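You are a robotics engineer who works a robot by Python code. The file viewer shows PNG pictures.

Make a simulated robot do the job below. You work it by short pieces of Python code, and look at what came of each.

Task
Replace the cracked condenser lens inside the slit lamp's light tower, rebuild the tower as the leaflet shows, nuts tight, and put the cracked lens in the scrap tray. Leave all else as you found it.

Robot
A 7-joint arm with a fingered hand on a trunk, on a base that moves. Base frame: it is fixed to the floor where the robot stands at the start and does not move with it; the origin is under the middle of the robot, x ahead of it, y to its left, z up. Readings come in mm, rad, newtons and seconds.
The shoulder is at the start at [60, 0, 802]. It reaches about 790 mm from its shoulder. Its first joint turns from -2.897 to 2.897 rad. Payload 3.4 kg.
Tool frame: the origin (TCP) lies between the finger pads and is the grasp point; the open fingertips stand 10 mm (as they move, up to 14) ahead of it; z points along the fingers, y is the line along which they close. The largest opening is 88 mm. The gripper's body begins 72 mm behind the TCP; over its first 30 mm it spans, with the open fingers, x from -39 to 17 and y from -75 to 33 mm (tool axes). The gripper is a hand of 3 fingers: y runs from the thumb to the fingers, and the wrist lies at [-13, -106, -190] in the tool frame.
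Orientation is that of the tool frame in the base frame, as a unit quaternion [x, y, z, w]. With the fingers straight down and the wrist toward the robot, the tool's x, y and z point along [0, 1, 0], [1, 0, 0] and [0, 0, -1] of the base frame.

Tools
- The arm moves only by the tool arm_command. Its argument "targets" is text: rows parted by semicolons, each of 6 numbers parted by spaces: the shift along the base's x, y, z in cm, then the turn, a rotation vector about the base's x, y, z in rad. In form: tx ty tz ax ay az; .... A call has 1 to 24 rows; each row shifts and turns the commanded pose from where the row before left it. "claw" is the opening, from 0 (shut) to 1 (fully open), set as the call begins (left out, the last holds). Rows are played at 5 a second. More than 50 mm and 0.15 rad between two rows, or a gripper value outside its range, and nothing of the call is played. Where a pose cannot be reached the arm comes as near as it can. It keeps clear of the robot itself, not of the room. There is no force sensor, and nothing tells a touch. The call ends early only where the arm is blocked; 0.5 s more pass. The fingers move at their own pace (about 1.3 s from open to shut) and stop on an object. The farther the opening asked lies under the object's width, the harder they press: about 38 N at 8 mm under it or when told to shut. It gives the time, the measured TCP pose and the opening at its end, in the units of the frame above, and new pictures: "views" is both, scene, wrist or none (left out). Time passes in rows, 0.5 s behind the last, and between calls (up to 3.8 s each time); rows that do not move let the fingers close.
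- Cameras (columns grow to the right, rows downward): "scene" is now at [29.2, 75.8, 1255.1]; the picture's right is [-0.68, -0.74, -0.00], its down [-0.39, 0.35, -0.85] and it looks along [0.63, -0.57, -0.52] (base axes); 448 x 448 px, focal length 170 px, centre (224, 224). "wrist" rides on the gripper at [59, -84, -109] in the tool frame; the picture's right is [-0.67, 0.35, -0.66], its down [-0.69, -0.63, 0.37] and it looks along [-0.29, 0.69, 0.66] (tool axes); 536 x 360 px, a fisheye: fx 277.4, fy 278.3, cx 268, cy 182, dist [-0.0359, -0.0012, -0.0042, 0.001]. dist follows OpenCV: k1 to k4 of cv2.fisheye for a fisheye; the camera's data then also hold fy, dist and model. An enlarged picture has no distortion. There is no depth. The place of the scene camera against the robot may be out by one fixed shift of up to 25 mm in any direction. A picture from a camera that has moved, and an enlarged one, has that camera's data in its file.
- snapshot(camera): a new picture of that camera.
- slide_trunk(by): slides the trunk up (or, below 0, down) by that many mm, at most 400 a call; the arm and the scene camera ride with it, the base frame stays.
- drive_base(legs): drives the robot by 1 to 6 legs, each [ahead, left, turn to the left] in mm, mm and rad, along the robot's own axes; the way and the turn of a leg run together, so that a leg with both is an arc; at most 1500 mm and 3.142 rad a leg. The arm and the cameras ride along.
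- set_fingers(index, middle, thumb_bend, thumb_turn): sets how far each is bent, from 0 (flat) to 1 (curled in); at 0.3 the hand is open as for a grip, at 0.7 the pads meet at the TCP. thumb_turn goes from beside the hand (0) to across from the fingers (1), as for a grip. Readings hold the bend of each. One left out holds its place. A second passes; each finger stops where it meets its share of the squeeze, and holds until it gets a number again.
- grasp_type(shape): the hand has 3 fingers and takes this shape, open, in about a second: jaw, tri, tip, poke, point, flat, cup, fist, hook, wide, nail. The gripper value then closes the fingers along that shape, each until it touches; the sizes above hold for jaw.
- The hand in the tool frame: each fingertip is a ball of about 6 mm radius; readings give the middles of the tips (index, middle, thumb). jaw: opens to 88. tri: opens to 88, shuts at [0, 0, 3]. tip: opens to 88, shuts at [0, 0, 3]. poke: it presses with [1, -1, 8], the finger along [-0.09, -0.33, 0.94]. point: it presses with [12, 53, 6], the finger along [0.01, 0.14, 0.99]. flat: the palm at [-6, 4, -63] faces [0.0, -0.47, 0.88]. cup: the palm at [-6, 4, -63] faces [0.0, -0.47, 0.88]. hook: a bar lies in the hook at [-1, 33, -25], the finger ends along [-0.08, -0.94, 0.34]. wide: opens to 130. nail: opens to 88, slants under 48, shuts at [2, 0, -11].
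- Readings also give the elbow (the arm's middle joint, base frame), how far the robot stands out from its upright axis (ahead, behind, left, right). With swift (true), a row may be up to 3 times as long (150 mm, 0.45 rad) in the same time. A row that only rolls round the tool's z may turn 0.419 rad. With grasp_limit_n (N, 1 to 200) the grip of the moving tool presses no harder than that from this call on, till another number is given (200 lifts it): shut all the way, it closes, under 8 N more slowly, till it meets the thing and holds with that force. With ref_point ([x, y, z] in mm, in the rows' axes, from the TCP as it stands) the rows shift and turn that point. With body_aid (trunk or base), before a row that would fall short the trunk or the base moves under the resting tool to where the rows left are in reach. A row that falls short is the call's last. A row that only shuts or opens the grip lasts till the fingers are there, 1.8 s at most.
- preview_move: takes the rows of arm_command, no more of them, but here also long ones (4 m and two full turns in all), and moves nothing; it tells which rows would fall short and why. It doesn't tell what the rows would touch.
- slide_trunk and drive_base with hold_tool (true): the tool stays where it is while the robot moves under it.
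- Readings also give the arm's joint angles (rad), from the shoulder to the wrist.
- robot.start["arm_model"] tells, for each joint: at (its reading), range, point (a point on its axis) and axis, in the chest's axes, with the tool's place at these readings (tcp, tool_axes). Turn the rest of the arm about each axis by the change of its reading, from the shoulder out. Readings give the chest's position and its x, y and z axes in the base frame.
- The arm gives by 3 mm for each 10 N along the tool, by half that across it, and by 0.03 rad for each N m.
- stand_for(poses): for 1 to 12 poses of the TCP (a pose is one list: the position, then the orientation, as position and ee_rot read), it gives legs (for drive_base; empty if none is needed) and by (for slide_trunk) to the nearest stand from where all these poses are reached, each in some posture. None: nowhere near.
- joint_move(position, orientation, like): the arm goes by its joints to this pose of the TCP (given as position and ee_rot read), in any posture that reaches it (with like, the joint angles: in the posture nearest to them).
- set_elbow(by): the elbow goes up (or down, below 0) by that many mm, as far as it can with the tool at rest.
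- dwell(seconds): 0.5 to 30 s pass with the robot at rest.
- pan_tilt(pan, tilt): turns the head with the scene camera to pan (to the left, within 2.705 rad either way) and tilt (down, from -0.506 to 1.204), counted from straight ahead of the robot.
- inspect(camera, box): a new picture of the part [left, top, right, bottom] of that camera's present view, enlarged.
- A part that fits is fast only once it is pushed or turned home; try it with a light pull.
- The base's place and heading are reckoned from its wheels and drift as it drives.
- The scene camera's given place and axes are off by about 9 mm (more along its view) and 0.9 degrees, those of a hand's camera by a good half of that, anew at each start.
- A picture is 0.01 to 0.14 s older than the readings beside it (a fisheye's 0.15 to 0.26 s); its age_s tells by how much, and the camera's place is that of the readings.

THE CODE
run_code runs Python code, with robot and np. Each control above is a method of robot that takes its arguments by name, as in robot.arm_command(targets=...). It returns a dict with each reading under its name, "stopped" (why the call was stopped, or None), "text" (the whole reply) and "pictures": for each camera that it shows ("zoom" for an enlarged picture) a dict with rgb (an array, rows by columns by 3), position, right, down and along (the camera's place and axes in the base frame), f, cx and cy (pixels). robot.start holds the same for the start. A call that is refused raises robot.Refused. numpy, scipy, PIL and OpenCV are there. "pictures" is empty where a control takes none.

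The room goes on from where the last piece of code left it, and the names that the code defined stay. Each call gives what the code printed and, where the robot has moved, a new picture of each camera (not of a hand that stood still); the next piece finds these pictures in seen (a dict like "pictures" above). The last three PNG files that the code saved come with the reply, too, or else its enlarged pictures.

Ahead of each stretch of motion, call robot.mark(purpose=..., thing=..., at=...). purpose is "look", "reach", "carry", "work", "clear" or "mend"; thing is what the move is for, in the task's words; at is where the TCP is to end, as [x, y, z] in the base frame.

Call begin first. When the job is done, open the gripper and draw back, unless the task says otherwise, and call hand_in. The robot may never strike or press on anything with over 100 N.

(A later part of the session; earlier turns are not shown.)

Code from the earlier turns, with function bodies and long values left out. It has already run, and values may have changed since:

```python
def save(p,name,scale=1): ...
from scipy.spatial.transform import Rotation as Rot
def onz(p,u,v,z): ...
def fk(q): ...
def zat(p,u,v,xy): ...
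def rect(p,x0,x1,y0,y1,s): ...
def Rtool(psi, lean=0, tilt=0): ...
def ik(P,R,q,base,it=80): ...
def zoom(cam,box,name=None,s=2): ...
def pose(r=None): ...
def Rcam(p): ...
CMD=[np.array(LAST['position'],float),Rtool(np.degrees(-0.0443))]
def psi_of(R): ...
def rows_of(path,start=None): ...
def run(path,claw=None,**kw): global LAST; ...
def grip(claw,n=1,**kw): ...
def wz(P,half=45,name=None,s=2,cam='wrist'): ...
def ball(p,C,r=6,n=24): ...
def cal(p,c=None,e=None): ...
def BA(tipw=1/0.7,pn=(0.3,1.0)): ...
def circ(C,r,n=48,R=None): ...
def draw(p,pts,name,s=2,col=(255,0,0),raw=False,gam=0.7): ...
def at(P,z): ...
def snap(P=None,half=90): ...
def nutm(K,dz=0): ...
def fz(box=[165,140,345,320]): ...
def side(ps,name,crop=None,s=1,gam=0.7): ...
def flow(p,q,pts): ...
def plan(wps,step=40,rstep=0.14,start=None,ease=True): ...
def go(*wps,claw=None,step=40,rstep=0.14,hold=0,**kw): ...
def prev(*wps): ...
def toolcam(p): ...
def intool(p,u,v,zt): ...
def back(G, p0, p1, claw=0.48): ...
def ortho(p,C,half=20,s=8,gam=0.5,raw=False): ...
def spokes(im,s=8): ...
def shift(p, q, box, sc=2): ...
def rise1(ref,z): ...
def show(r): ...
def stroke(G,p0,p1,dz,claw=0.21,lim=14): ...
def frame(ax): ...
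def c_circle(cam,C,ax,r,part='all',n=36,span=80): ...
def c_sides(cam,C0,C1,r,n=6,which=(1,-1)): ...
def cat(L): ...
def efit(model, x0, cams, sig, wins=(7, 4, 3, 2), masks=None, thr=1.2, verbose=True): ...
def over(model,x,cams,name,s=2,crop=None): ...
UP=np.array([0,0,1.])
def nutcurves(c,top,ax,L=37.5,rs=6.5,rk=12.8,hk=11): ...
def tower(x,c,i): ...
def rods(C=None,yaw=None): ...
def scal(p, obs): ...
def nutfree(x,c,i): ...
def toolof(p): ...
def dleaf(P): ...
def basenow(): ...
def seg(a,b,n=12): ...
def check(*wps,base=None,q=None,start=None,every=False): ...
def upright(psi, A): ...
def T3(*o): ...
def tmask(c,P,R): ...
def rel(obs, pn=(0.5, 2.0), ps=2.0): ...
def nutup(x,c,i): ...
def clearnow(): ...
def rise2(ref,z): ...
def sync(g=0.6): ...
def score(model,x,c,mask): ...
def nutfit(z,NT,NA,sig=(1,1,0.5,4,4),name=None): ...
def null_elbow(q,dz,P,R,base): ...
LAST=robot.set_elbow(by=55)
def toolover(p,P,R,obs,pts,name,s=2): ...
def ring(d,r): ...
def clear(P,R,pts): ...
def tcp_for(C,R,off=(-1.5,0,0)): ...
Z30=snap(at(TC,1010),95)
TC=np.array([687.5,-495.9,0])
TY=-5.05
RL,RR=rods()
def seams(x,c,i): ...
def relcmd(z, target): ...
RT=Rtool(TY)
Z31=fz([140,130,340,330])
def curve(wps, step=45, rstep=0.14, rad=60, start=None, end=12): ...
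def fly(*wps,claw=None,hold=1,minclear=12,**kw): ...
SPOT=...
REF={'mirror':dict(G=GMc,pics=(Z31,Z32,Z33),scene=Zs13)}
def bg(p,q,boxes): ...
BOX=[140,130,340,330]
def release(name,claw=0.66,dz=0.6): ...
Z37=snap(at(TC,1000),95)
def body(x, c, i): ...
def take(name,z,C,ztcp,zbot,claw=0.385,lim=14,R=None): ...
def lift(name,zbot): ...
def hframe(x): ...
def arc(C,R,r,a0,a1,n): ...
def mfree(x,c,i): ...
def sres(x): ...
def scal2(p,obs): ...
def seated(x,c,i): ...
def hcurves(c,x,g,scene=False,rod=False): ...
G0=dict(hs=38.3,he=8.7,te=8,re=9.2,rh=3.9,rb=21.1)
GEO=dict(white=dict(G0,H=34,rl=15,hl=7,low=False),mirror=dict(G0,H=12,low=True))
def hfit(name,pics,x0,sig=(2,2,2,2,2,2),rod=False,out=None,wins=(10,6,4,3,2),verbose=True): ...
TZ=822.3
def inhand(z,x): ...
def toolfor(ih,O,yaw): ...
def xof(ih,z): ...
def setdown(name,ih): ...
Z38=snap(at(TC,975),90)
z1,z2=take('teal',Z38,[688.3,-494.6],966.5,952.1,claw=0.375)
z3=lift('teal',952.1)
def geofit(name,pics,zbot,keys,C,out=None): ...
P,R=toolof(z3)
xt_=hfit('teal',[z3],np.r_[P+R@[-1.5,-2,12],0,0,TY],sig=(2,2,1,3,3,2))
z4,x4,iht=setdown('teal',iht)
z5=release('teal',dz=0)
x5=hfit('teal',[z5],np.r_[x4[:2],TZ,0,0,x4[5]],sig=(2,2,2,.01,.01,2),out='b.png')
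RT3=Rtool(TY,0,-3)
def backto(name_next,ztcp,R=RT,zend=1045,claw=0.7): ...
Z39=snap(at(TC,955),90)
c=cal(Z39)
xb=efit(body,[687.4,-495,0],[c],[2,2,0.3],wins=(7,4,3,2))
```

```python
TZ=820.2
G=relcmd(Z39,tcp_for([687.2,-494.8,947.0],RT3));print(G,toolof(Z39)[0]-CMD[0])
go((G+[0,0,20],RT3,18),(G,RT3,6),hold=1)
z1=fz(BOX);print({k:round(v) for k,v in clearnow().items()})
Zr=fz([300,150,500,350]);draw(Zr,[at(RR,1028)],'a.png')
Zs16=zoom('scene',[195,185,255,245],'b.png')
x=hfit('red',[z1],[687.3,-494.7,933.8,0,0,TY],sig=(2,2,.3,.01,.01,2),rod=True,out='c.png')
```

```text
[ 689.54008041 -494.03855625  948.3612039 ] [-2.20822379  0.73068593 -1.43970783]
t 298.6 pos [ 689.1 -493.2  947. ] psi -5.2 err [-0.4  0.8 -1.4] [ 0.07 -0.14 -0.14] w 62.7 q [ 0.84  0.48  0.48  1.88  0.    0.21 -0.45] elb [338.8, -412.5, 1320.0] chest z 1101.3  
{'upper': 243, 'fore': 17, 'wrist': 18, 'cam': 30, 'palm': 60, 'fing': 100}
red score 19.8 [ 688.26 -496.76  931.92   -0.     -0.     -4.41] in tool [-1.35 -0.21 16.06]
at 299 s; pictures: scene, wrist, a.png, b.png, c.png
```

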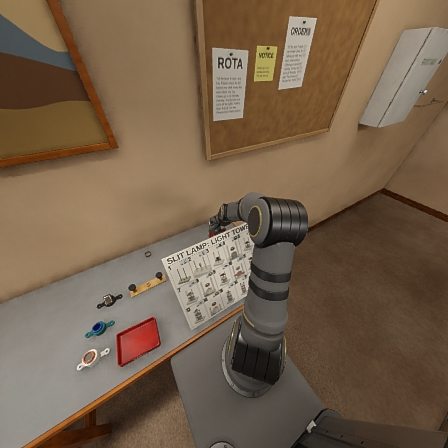

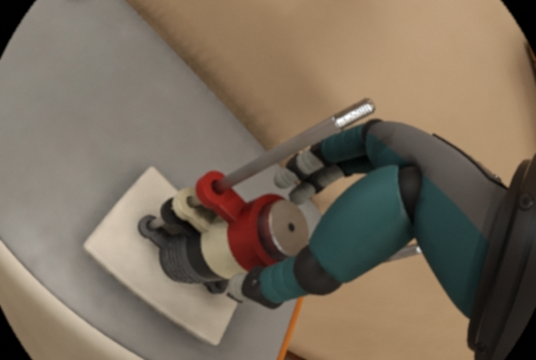

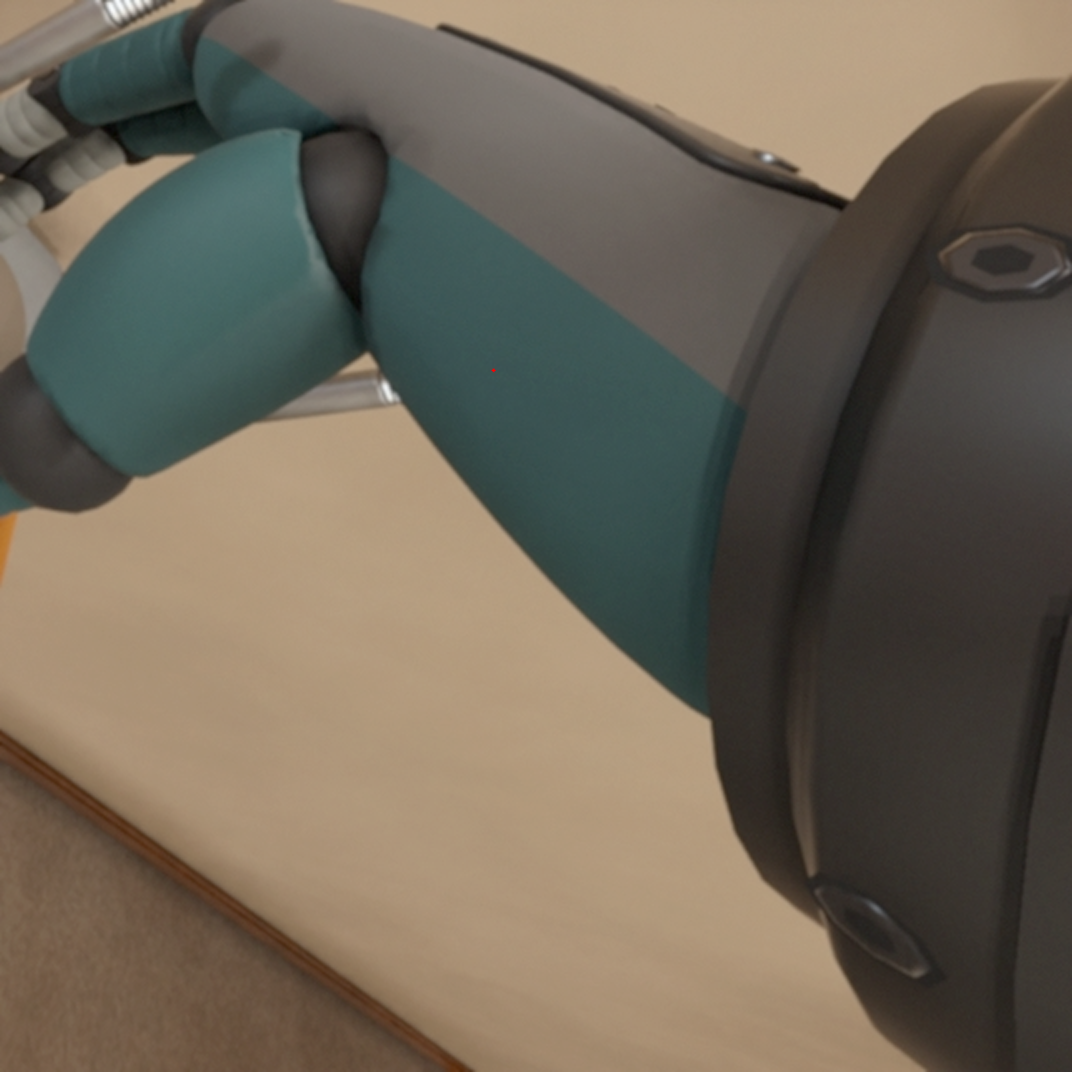

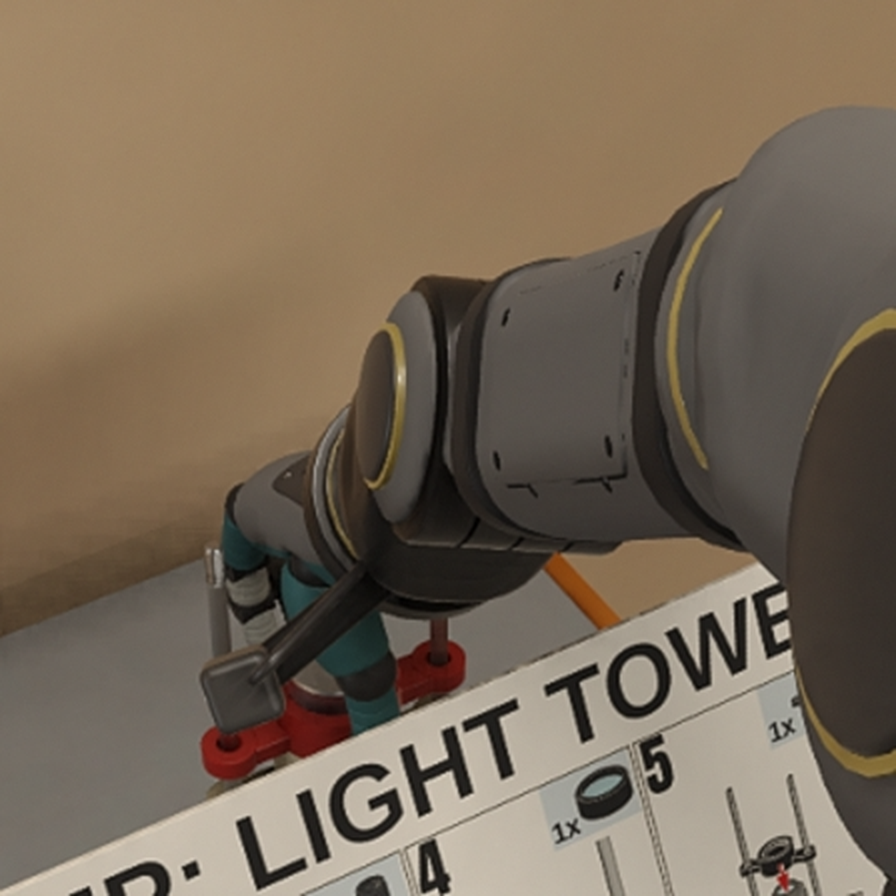

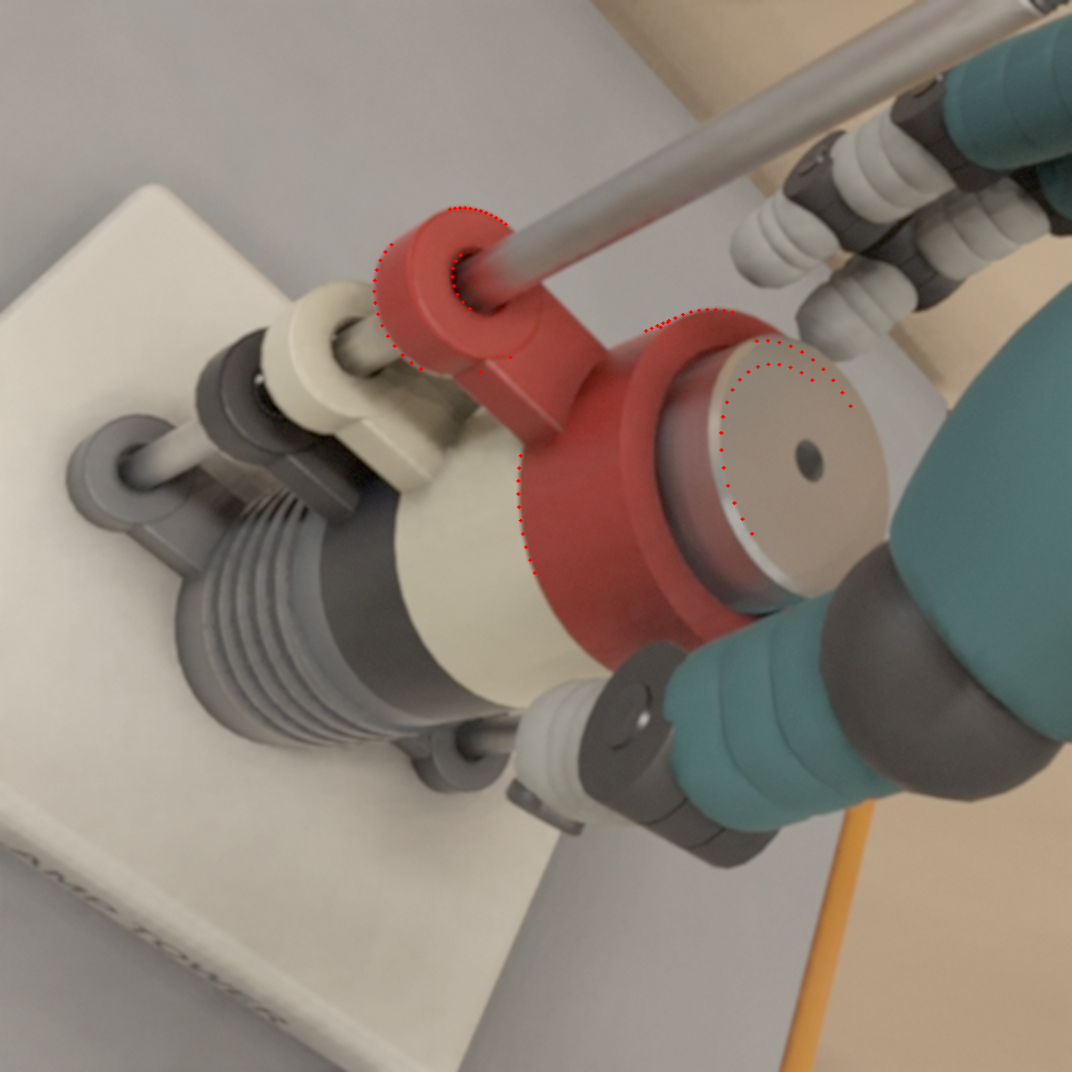

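```python
_h=hcurves
def hcurves(c,x,g,scene=False,rod=False):
    if not g.get('solid') or scene: return _h(c,x,g,scene,rod)
    g2=dict(g);g2['rl']=None;O,R=hframe(x);T=O+R[:,2]*(g['H']+g['hl'])
    return cat([_h(c,x,g2,scene,rod),arc(T,R,g['rp'],0,330,12),arc(T-.3*R[:,2],R,g['rl'],-30,55,12)])
GEO['red'].update(solid=True,rp=2.3,hl=8,he=8.8,te=8.2,rb=21)
geofit('red',[Z39,z1],933.8,['H','he','te','re','rh','rb','hl','rl','rp'],[687.4,-494.8],'c.png')
G=G+[-1.0,0,-1.0]
go((G,RT3));grip(0.375,n=4,grasp_limit_n=14);print(LAST['fingertips']);z2=fz(BOX)
REF['red']=dict(G=G.copy(),R=RT3,pics=[z1,z2])
robot.mark(purpose='carry',thing='red housing with its diaphragm',at=list(at(SPOT['red'],833)))
z3=lift('red',933.8)
P,R=toolof(z3);xr=hfit('red',[z3],np.r_[P+R@[-1.5,0,12],0,0,TY],sig=(2,2,1,3,3,2),out='a.png')
Z40=snap(at(TC,940),40);draw(Z40,[],'b.png')
```

```text
fit [ 687.32 -495.18   -3.93   18.86    8.98    7.71    9.12    3.96   20.86    8.29   15.06    2.31    0.02    0.84    0.46   -0.05   -0.98   -0.73] sd [0.4  0.4  0.29 0.25 0.31 0.25 0.07 0.09 0.07 0.22 0.09 0.05 0.4  0.39 0.25 0.4  0.39 0.21] rms 0.53 n 170
{'hs': 38.3, 'he': np.float64(8.98), 'te': np.float64(7.71), 're': np.float64(9.12), 'rh': np.float64(3.96), 'rb': np.float64(20.86), 'H': np.float64(18.86), 'rl': np.float64(15.06), 'hl': np.float64(8.29), 'low': True, 'solid': True, 'rp': np.float64(2.31)}
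t 299.2 pos [ 687.9 -494.6  947.3] psi -5.2 err [-0.6 -0.6 -0.1] [ 0.07 -0.14 -0.14] w 62.7 q [ 0.85  0.48  0.49  1.89  0.    0.21 -0.45] elb [337.9, -415.4, 1318.6] chest z 1101.3  
t 301.5 pos [ 688.  -494.5  947.1] psi -5.2 err [-0.5 -0.5 -0.3] [ 0.07 -0.14 -0.14] w 34.8 q [ 0.85  0.48  0.49  1.89  0.    0.2  -0.45] elb [337.9, -415.4, 1318.6] chest z 1101.3  
[[5.2, 22.5, 2.6], [-10.0, 23.3, 2.9], [0.8, -24.9, 1.4]]
t 304.5 pos [ 688.6 -494.1 1050.3] psi -5.2 err [ 0.1 -0.1 -1.3] [ 0.07 -0.14 -0.14] w 35.8 q [ 0.91  0.28  0.55  1.78  0.08  0.5  -0.45] elb [307.1, -381.1, 1343.6] chest z 1101.3  
[[5.3, 21.8, 2.7], [-10.0, 23.3, 2.9], [0.8, -24.9, 1.4]]
red score 23.9 [ 687.99 -496.26 1038.54    1.8     1.04   -3.09] in tool [-1.97 -0.34 10.85]
at 305 s; pictures: scene, wrist, c.png, a.png, b.png
```

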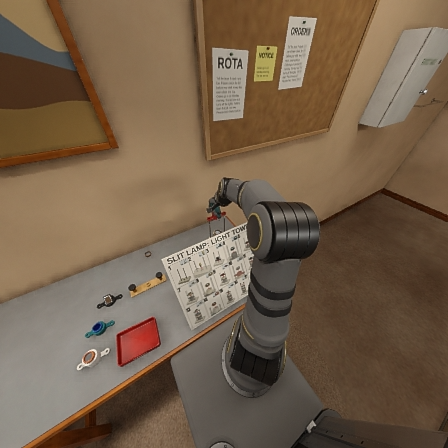

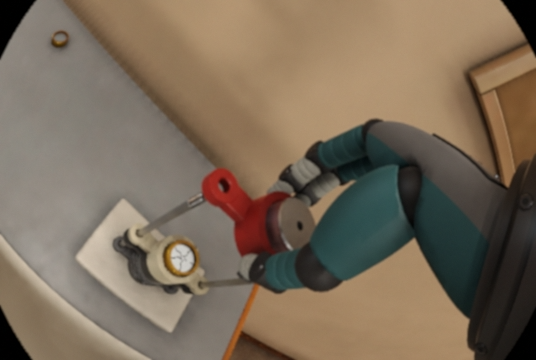

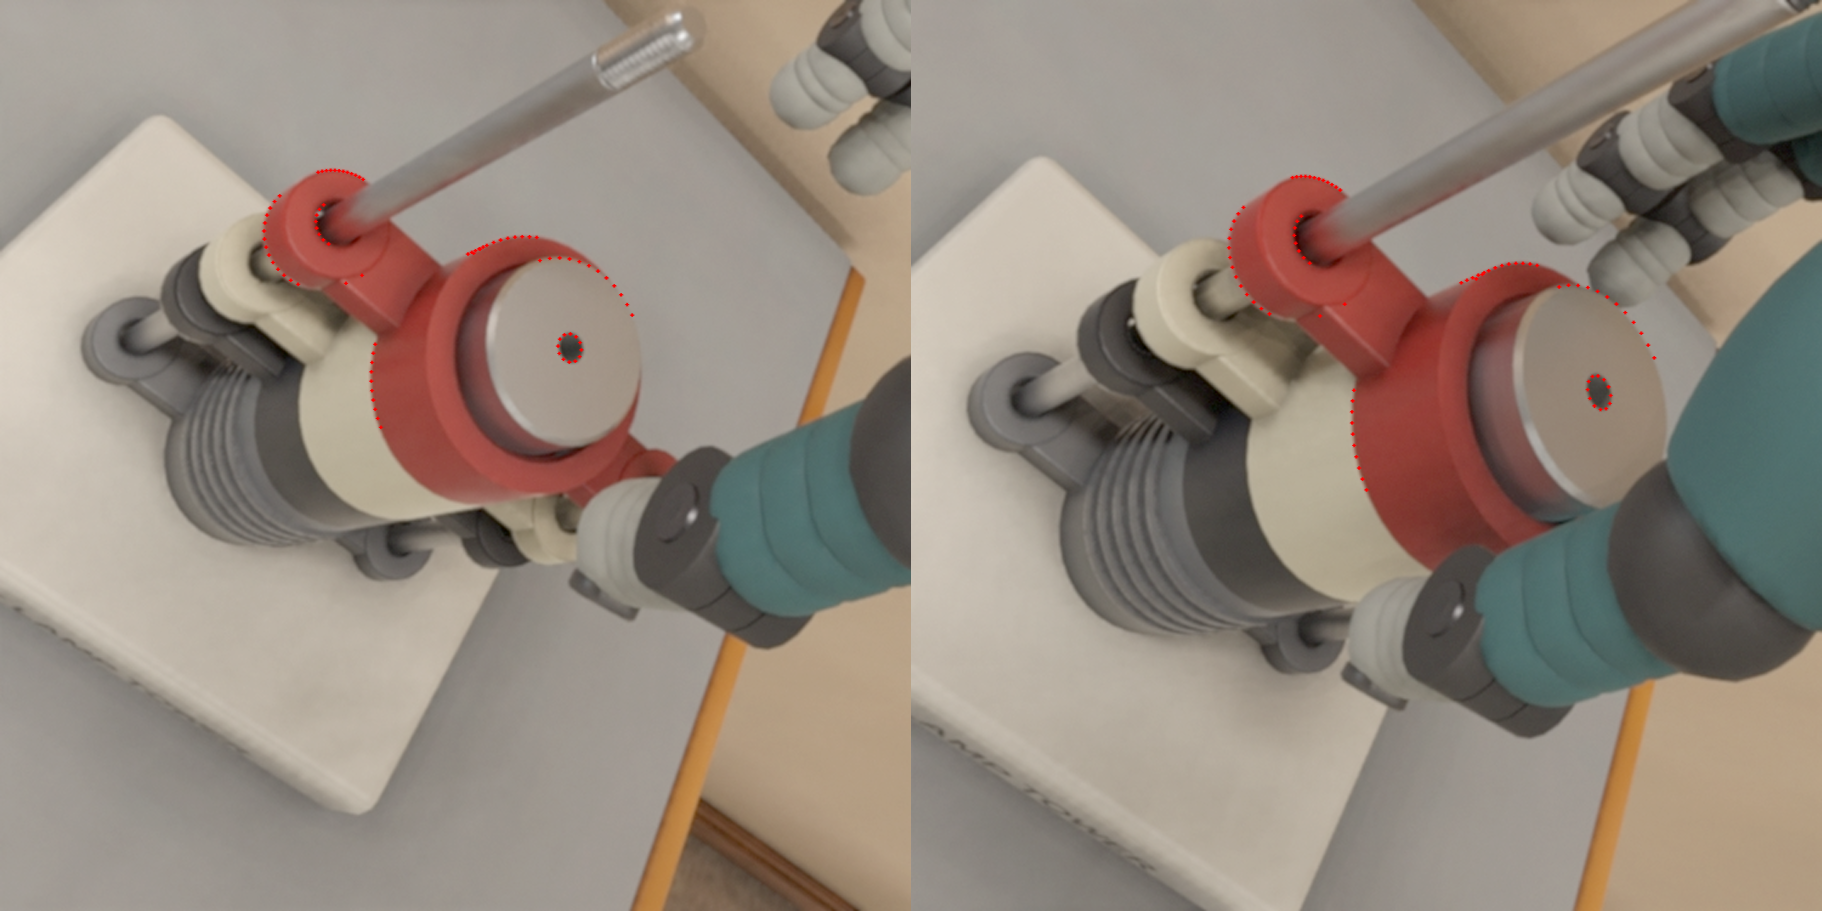

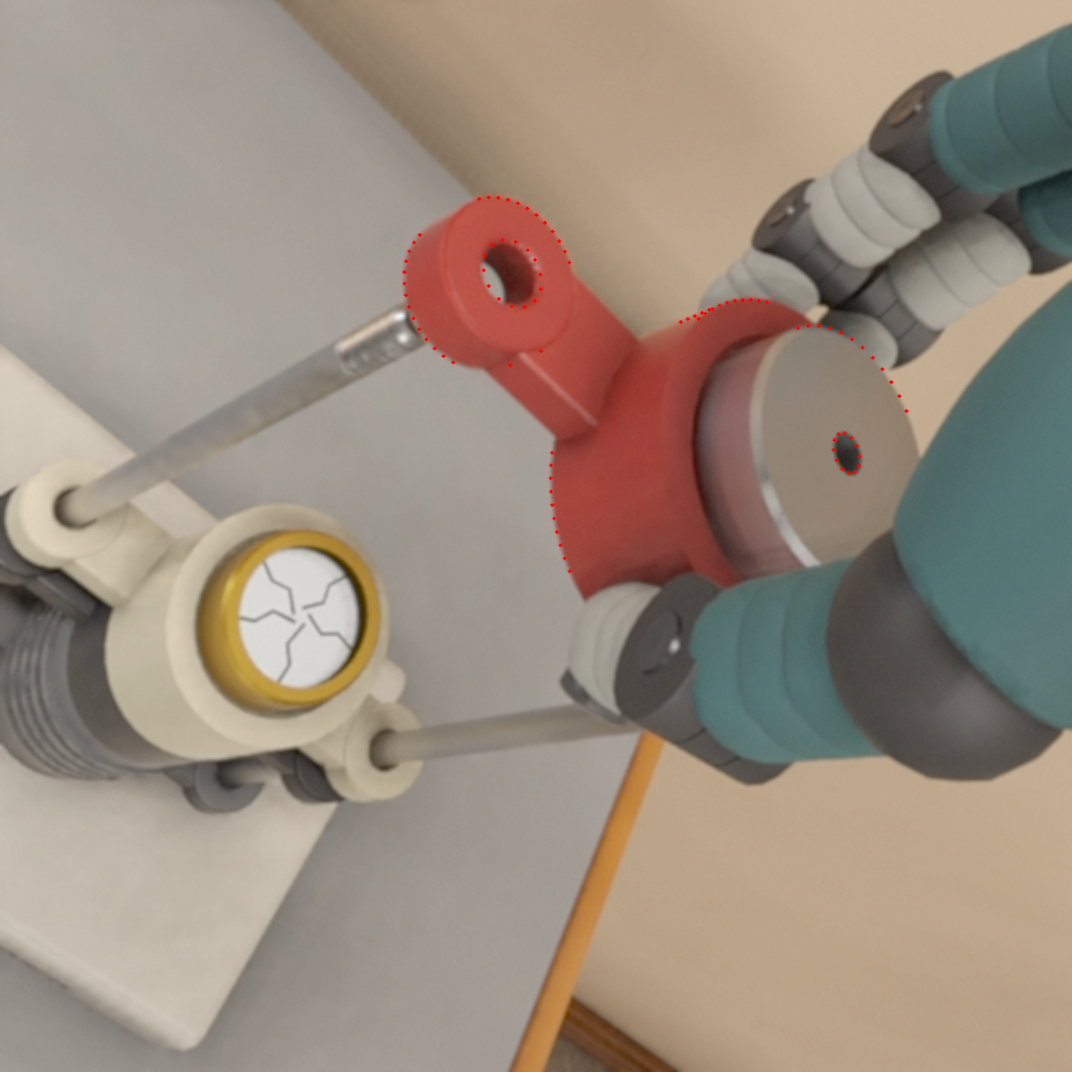

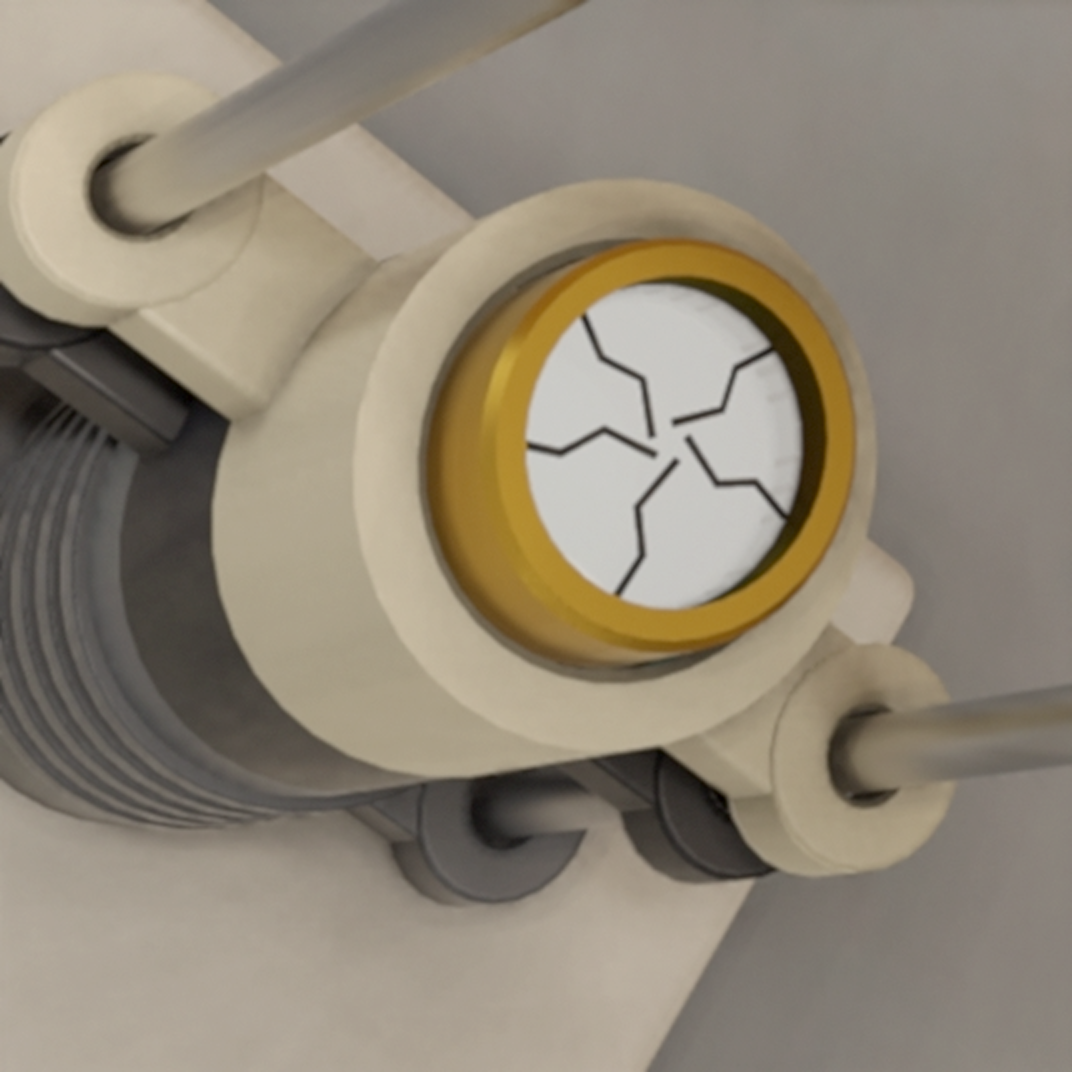

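```python
import inspect as _i
ihr=inhand(z3,xr); z4,x4,ihr=setdown('red',ihr)
print(ihr[0].round(2), CMD[0])
```

```text
path 17 {'upper': 179, 'fore': 109, 'wrist': 90, 'cam': 88, 'palm': 102, 'fing': 62, 'reach': 99}
t 309.4 pos [612.1 -43.6 836.8] psi -7.3 err [-0.4 -1.2 -0.1] [ 0.15  0.1  -0.12] w 34.6 q [-0.44  0.8   0.47  1.86 -1.58  0.81  2.12] elb [418.6, -217.7, 1260.4] chest z 1103.6  
red score 23.9 [609.66 -45.9  826.6    2.29   0.09  -4.25] in tool [-1.65 -0.16 11.  ]
[-1.65 -0.16 11.  ] [612.54816098 -42.35669726 836.8981785 ]
at 309 s; pictures: scene, wrist, a.png
```

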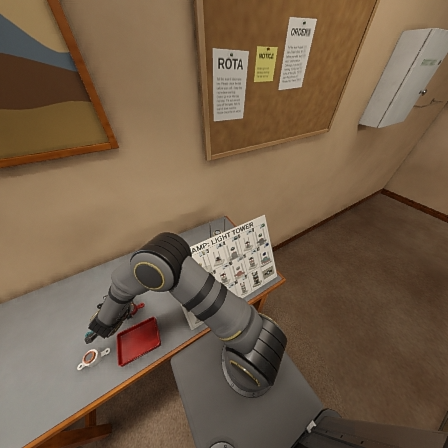

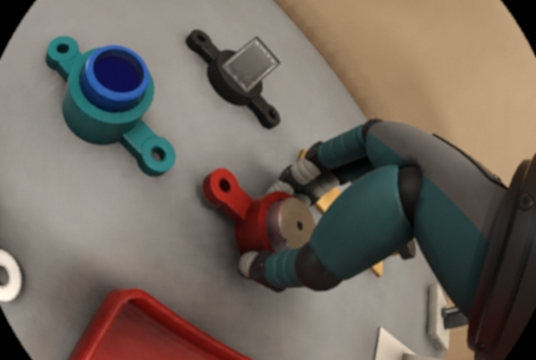

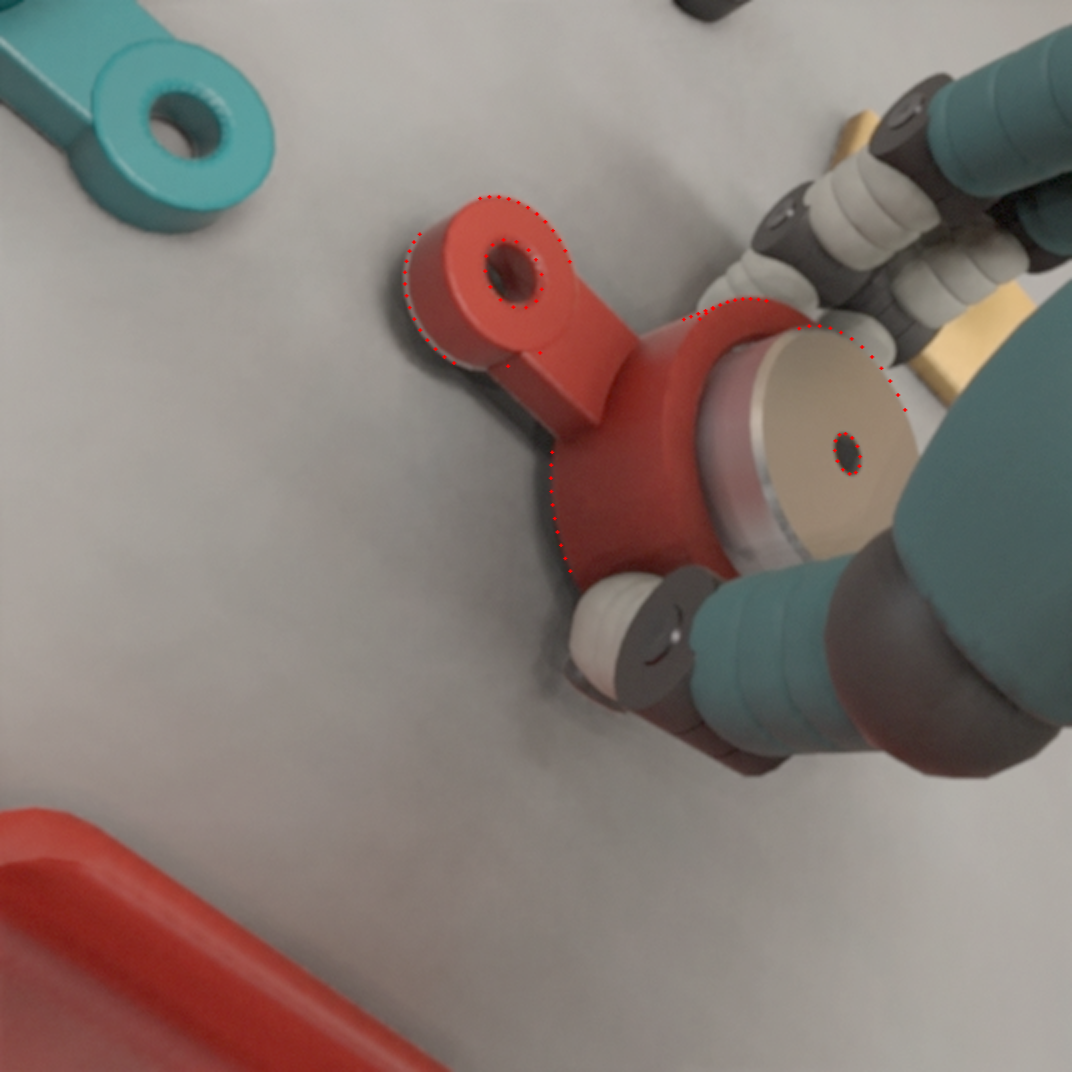

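```python
go((CMD[0]-[0,0,5.8],CMD[1],4))
z5=release('red',dz=0)
x5=hfit('red',[z5],np.r_[x4[0],x4[1],TZ,0,0,x4[5]],sig=(2,2,.05,.05,.05,2),out='a.png')
REF['red']['x']=x5;REF['red']['ih']=ihr
print(LAST['fingertips'])
```

```text
t 310.2 pos [612.6 -42.7 830.2] psi -7.3 err [ 0.1 -0.3 -0.9] [ 0.07  0.18 -0.12] w 34.6 q [-0.44  0.82  0.46  1.86 -1.6   0.81  2.13] elb [422.9, -213.9, 1261.1] chest z 1103.6  
t 312.0 pos [612.4 -43.1 830.1] psi -7.3 err [-0.1 -0.7 -1. ] [ 0.15  0.1  -0.12] w 57.4 q [-0.44  0.82  0.46  1.86 -1.6   0.81  2.13] elb [422.5, -214.8, 1256.9] chest z 1103.6  
red score 24.1 [612.06 -47.04 820.21   0.01  -0.    -4.69] in tool [-2.25  0.63 11.25]
[[5.3, 35.1, 3.3], [-9.4, 34.4, 3.3], [0.3, -36.2, 1.6]]
at 312 s; pictures: scene, wrist, a.png
```

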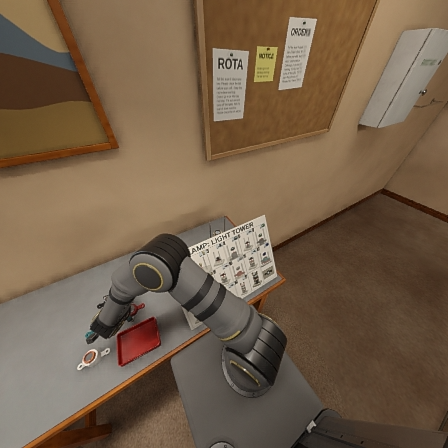

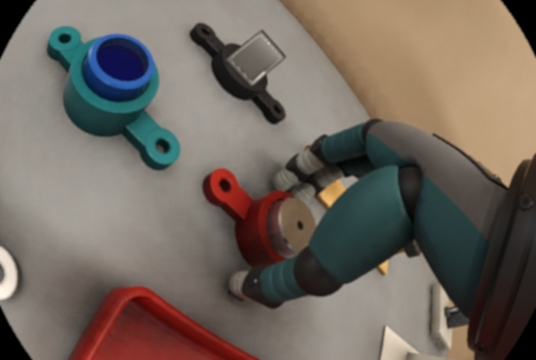

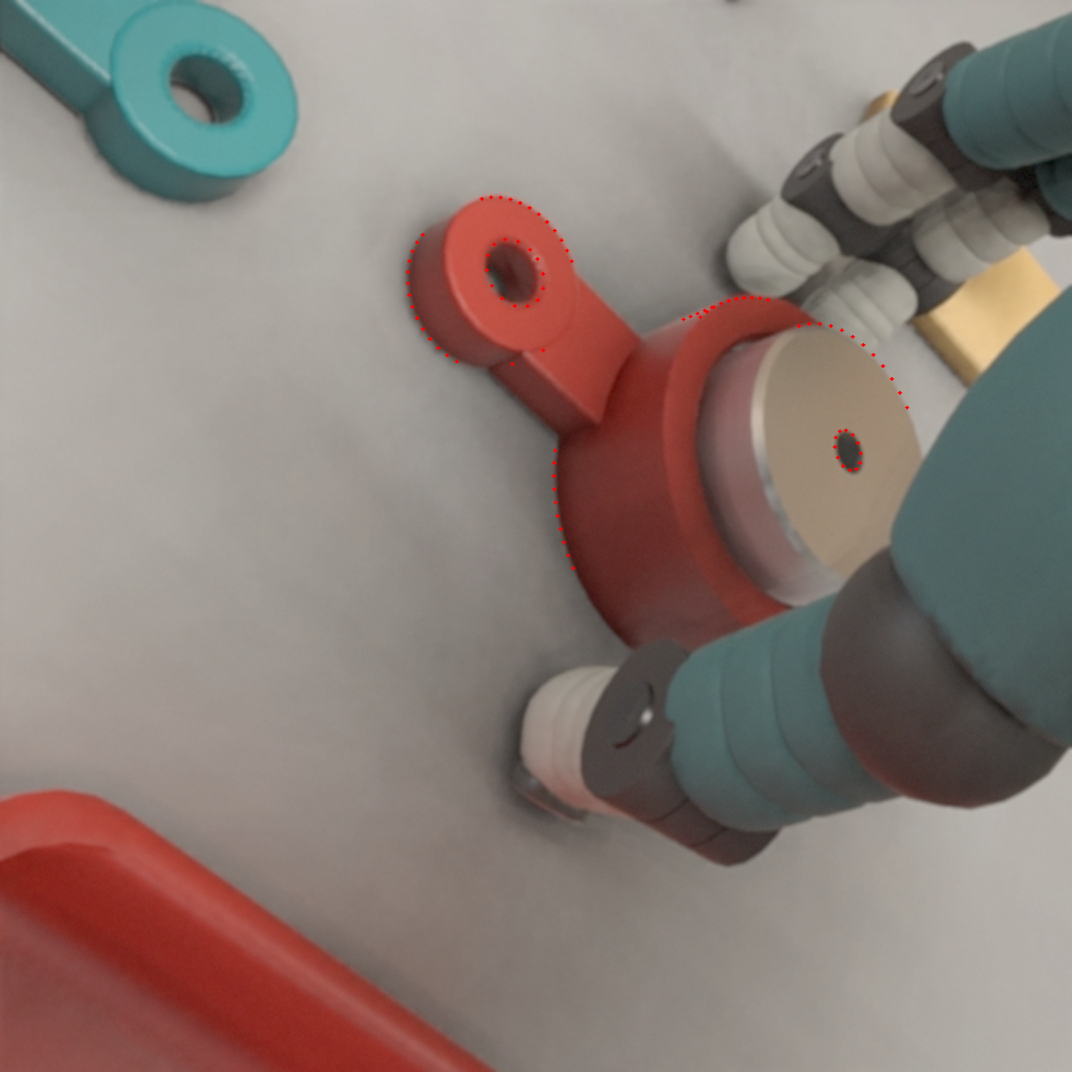

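```python
backto('cracked lens',943,RT3,1000,claw=0.54)
zc=fz([140,130,340,330]);save(zc,'a.png',2);print(LAST['fingertips'],clearnow())
```

```text
path 17 {'upper': 194, 'fore': 65, 'wrist': 48, 'cam': 30, 'palm': 60, 'fing': 62, 'reach': 99}
t 316.9 pos [ 687.5 -493.8  998.3] psi -5.1 err [-0.1  0.6 -1.7] [-0.08  0.03 -0.06] w 47.0 q [ 0.93  0.38  0.58  1.85 -0.03  0.35 -0.4 ] elb [319.3, -402.7, 1335.7] chest z 1102.3  
[[5.3, 30.3, 3.1], [-8.7, 30.5, 3.3], [-0.1, -30.7, 2.9]] {'upper': np.float64(242.97238494161724), 'fore': np.float64(63.87307747059006), 'wrist': np.float64(47.007233289133325), 'cam': np.float64(28.630138894948956), 'palm': np.float64(59.497132162022154), 'fing': np.float64(77.25552052470218)}
at 317 s; pictures: scene, wrist, a.png
```

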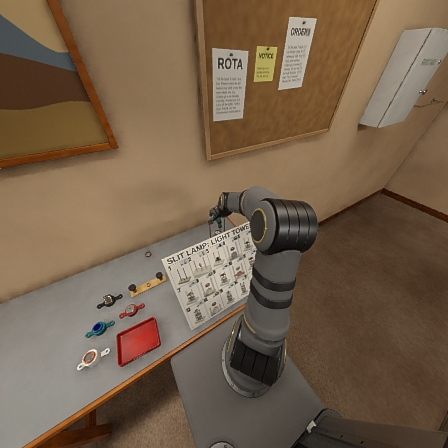

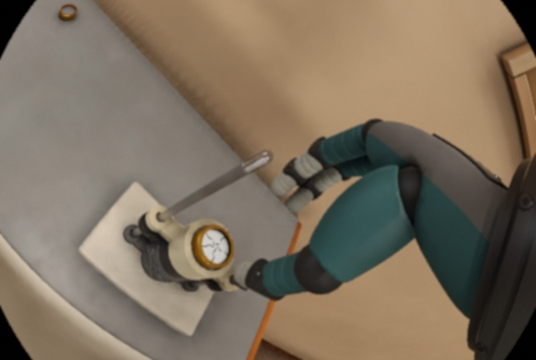

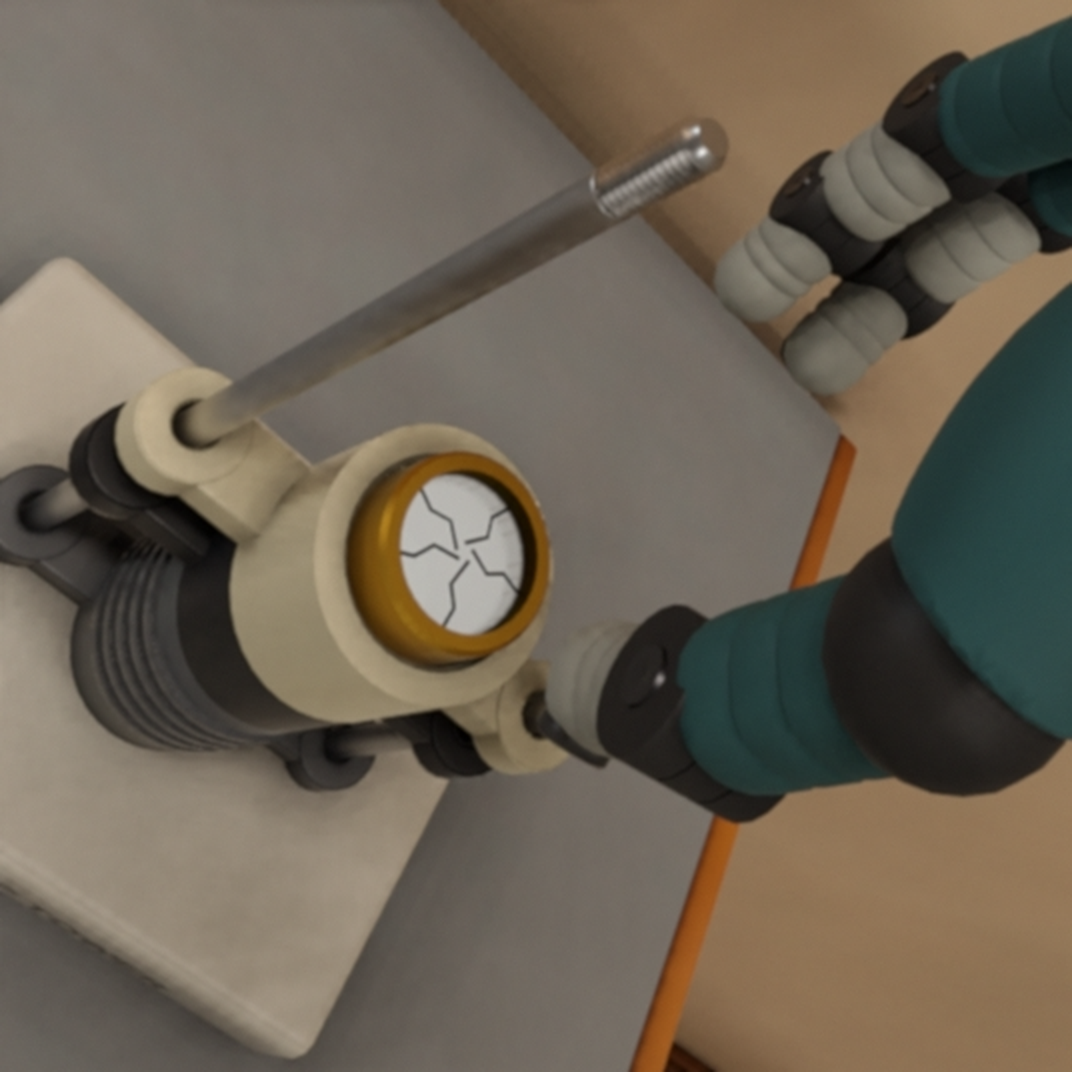

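```python
def beige(x,c,i,lens=True):
    O=np.r_[x[:3]];R=Rot.from_euler('z',x[3],degrees=True).as_matrix();hl,rl,ri,Hb=x[4:8]
    L=[arc(O-.3*UP,R,20.9,30,200,26),arc(O-(Hb-.3)*UP,R,20.9,115,190,12)]
    if lens: L+=[arc(O+hl*UP,R,ri,-110,70,22),arc(O+(hl-.3)*UP,R,rl,-70,50,16),arc(O,R,rl,100,190,12)]
    E=O+38.3*R[:,1]+(8.8-Hb)*UP
    L+=[arc(E-.3*UP,R,9.1,20,200,16),arc(E,R,3.96,60,190,8),c_sides(c,E+15*UP,at(E,1008),3,10)]
    E2=O-38.3*R[:,1]+(8.8-Hb)*UP
    L+=[arc(E2,R,3.96,70,190,6),arc(E2-.3*UP,R,9.1,80,200,8)]
    return cat(L)
c=cal(zc)
xb=efit(beige,[TC[0],TC[1],933.8,TY,8,15,12,22],[c],[2,2,1.5,2,1,.3,.5,3],wins=(14,9,6,4,3,2))
over(beige,xb,[c],'a.png',2)
print(toolof(zc)[0],CMD[0])
G=tcp_for(at(xb[:3],943),RT3)
check((G,RT3))
```

```text
fit [ 687.33 -494.2   933.39   -4.62    6.71   13.84   13.15   22.64] sd [0.13 0.08 0.36 0.1  0.41 0.13 0.12 0.28] rms 0.73 n 124
[ 687.7710528  -493.75678218  999.76561769] [ 687.63185663 -494.40787033 1000.        ]
{'upper': 243, 'fore': 12, 'wrist': 13, 'cam': 22, 'palm': 56, 'fing': 82, '-err': 0, 'q6': 19, 'q4': 188} end q [ 0.87  0.49  0.51  1.9  -0.08  0.19 -0.38] elbow [ 339. -418. 1318.]
at 317 s; pictures: a.png
```

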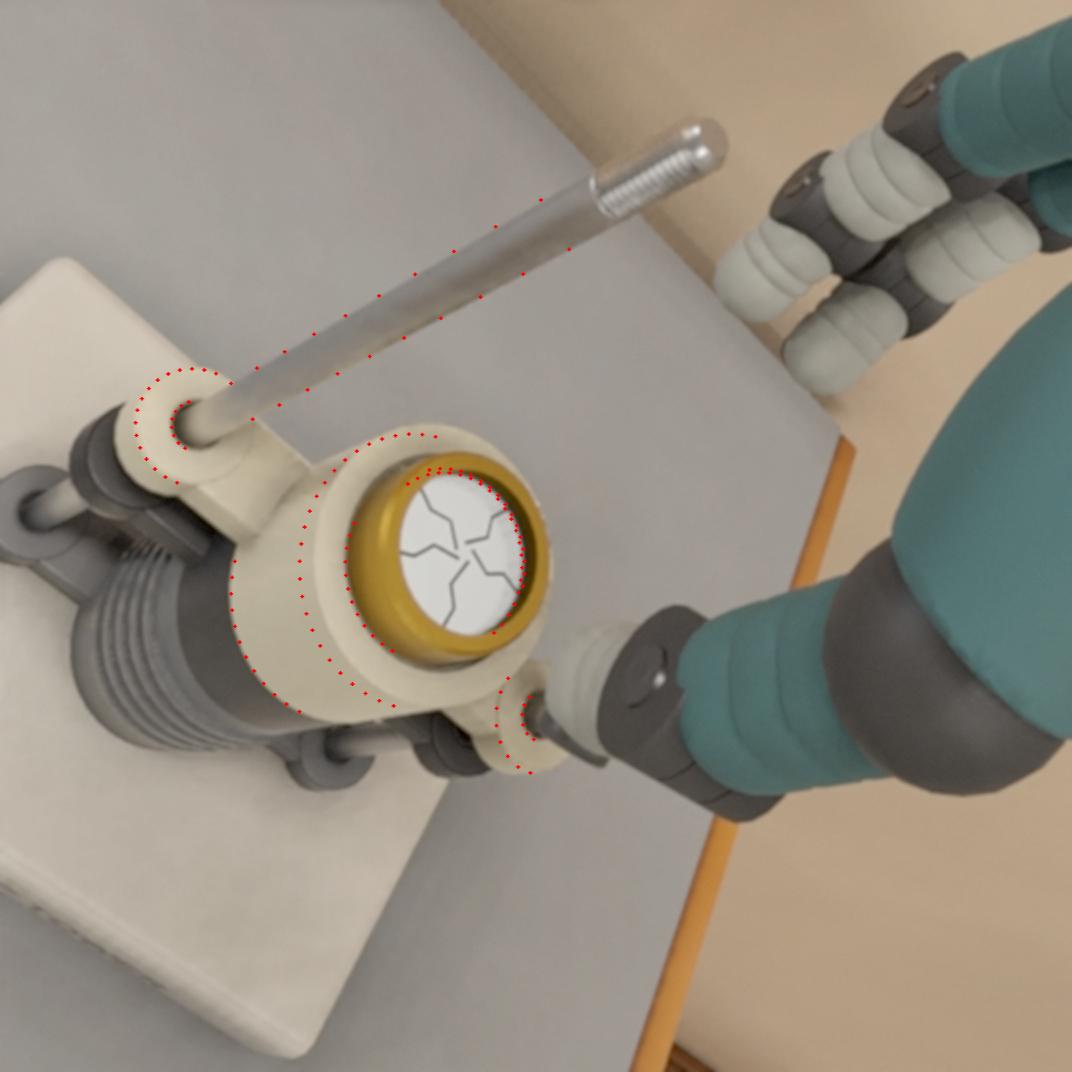

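```python
for z0,Hb in ((935,25),(936,26),(937,27)):
    x=efit(beige,[687.3,-494.6,z0,-4.6,8,15,12,Hb],[c],[2,2,2,2,1,.2,.5,3],wins=(7,5,4,3,2))
    print(score(beige,x,c,None))
    if z0==936: xb=x
over(beige,xb,[c],'a.png',2)
```

```text
fit [ 687.76 -494.29  936.51   -4.43    4.6    15.66   12.32   26.43] sd [0.12 0.08 0.3  0.1  0.26 0.08 0.1  0.17] rms 0.77 n 145
22.184654
fit [ 687.75 -494.29  936.54   -4.43    4.58   15.66   12.31   26.43] sd [0.12 0.08 0.3  0.1  0.25 0.08 0.1  0.17] rms 0.76 n 145
22.18603
fit [ 687.72 -494.28  936.58   -4.45    4.68   15.68   12.27   26.47] sd [0.12 0.08 0.3  0.1  0.26 0.08 0.1  0.17] rms 0.76 n 143
22.196999
at 317 s; pictures: a.png
```

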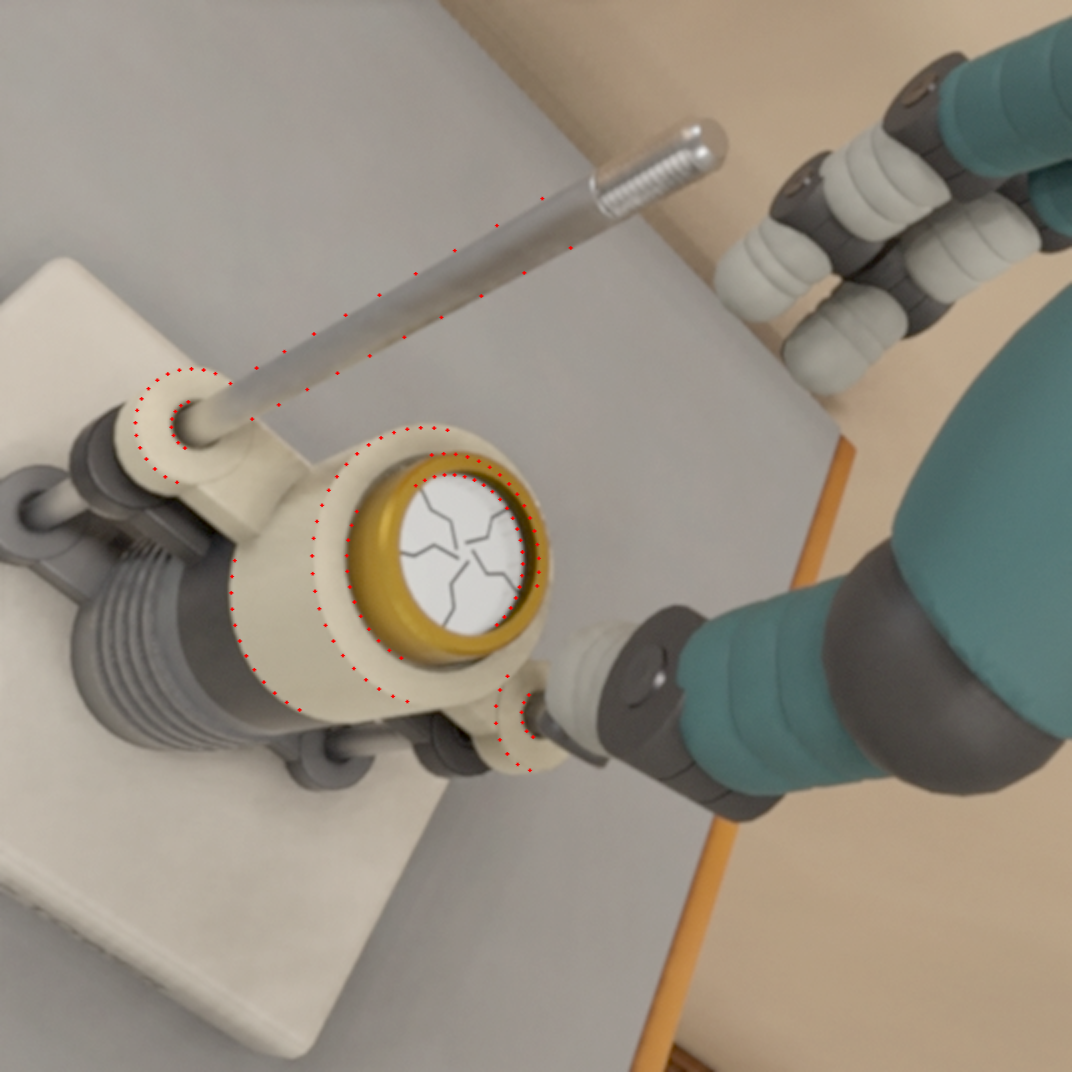

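```python
G=relcmd(zc,tcp_for([687.9,-494.6,943.5],RT3));print(G)
go((G+[0,0,14],RT3),step=16,hold=1)
zd=fz([140,130,340,330]);print(LAST['fingertips'],clearnow())
def beige(x,c,i,lens=True,far=True):
    O=np.r_[x[:3]];R=Rot.from_euler('z',x[3],degrees=True).as_matrix();hl,rl,ri,Hb,dg,rb=x[4:10]
    L=[arc(O-.3*UP,R,rb,30,200 if far else 160,26),arc(O-(Hb-.3)*UP,R,rb,115,190 if far else 160,12)]
    if lens: L+=[arc(O+(hl-dg)*UP,R,ri,-110 if far else -20,50,18),arc(O+hl*UP,R,ri,90,210 if far else 170,14),arc(O+(hl-.3)*UP,R,rl,-70 if far else -10,50,16),arc(O,R,rl,100,190 if far else 160,12)]
    E=O+38.3*R[:,1]+(8.8-Hb)*UP
    L+=[arc(E-.3*UP,R,9.1,20,200,16),arc(E,R,3.96,60,190,8),c_sides(c,E+15*UP,at(E,1008 if far else 985),3,10)]
    if far:
        E2=O-38.3*R[:,1]+(8.8-Hb)*UP
        L+=[arc(E2,R,3.96,70,190,6),arc(E2-.3*UP,R,9.1,80,200,8)]
    return cat(L)
cd=cal(zd)
xb=efit(beige,[687.75,-494.3,936.5,-4.4,6.5,15,12,26.4,3,20.9],[c],[2,2,2,2,2,.2,.5,3,2,.2],wins=(6,4,3,2))
bn=lambda x,c,i:beige(x,c,i,far=False)
xd=efit(bn,xb,[cd],[2,2,2,1,.5,.1,.1,.5,.5,.1],wins=(12,8,6,4,3,2))
over(bn,xd,[cd],'a.png',2);over(beige,xb,[c],'b.png',2)
```

```text
[ 687.89266045 -493.75895847  943.65587838]
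t 318.1 pos [ 687.1 -494.1  956. ] psi -5.0 err [-0.8 -0.3 -1.7] [-0.07  0.2   0.02] w 47.0 q [ 0.88  0.47  0.52  1.88 -0.07  0.23 -0.39] elb [337.2, -413.7, 1322.2] chest z 1102.3  
[[5.3, 30.3, 3.1], [-8.7, 30.5, 3.3], [-0.1, -30.7, 2.9]] {'upper': np.float64(242.97298710908973), 'fore': np.float64(24.263537421007385), 'wrist': np.float64(22.332266295140407), 'cam': np.float64(24.282339464849017), 'palm': np.float64(56.614663623774035), 'fing': np.float64(93.69193154199846)}
fit [ 687.79 -494.33  936.93   -4.4     6.92   15.63   11.63   26.8     1.56   21.12] sd [0.12 0.08 0.29 0.1  0.28 0.1  0.1  0.18 0.33 0.06] rms 0.65 n 156
fit [ 686.94 -495.75  934.63   -4.48    7.14   15.64   11.51   27.17    1.88   21.07] sd [0.24 0.13 0.36 0.16 0.16 0.07 0.07 0.18 0.19 0.05] rms 0.67 n 142
at 318 s; pictures: scene, wrist, a.png, b.png
```

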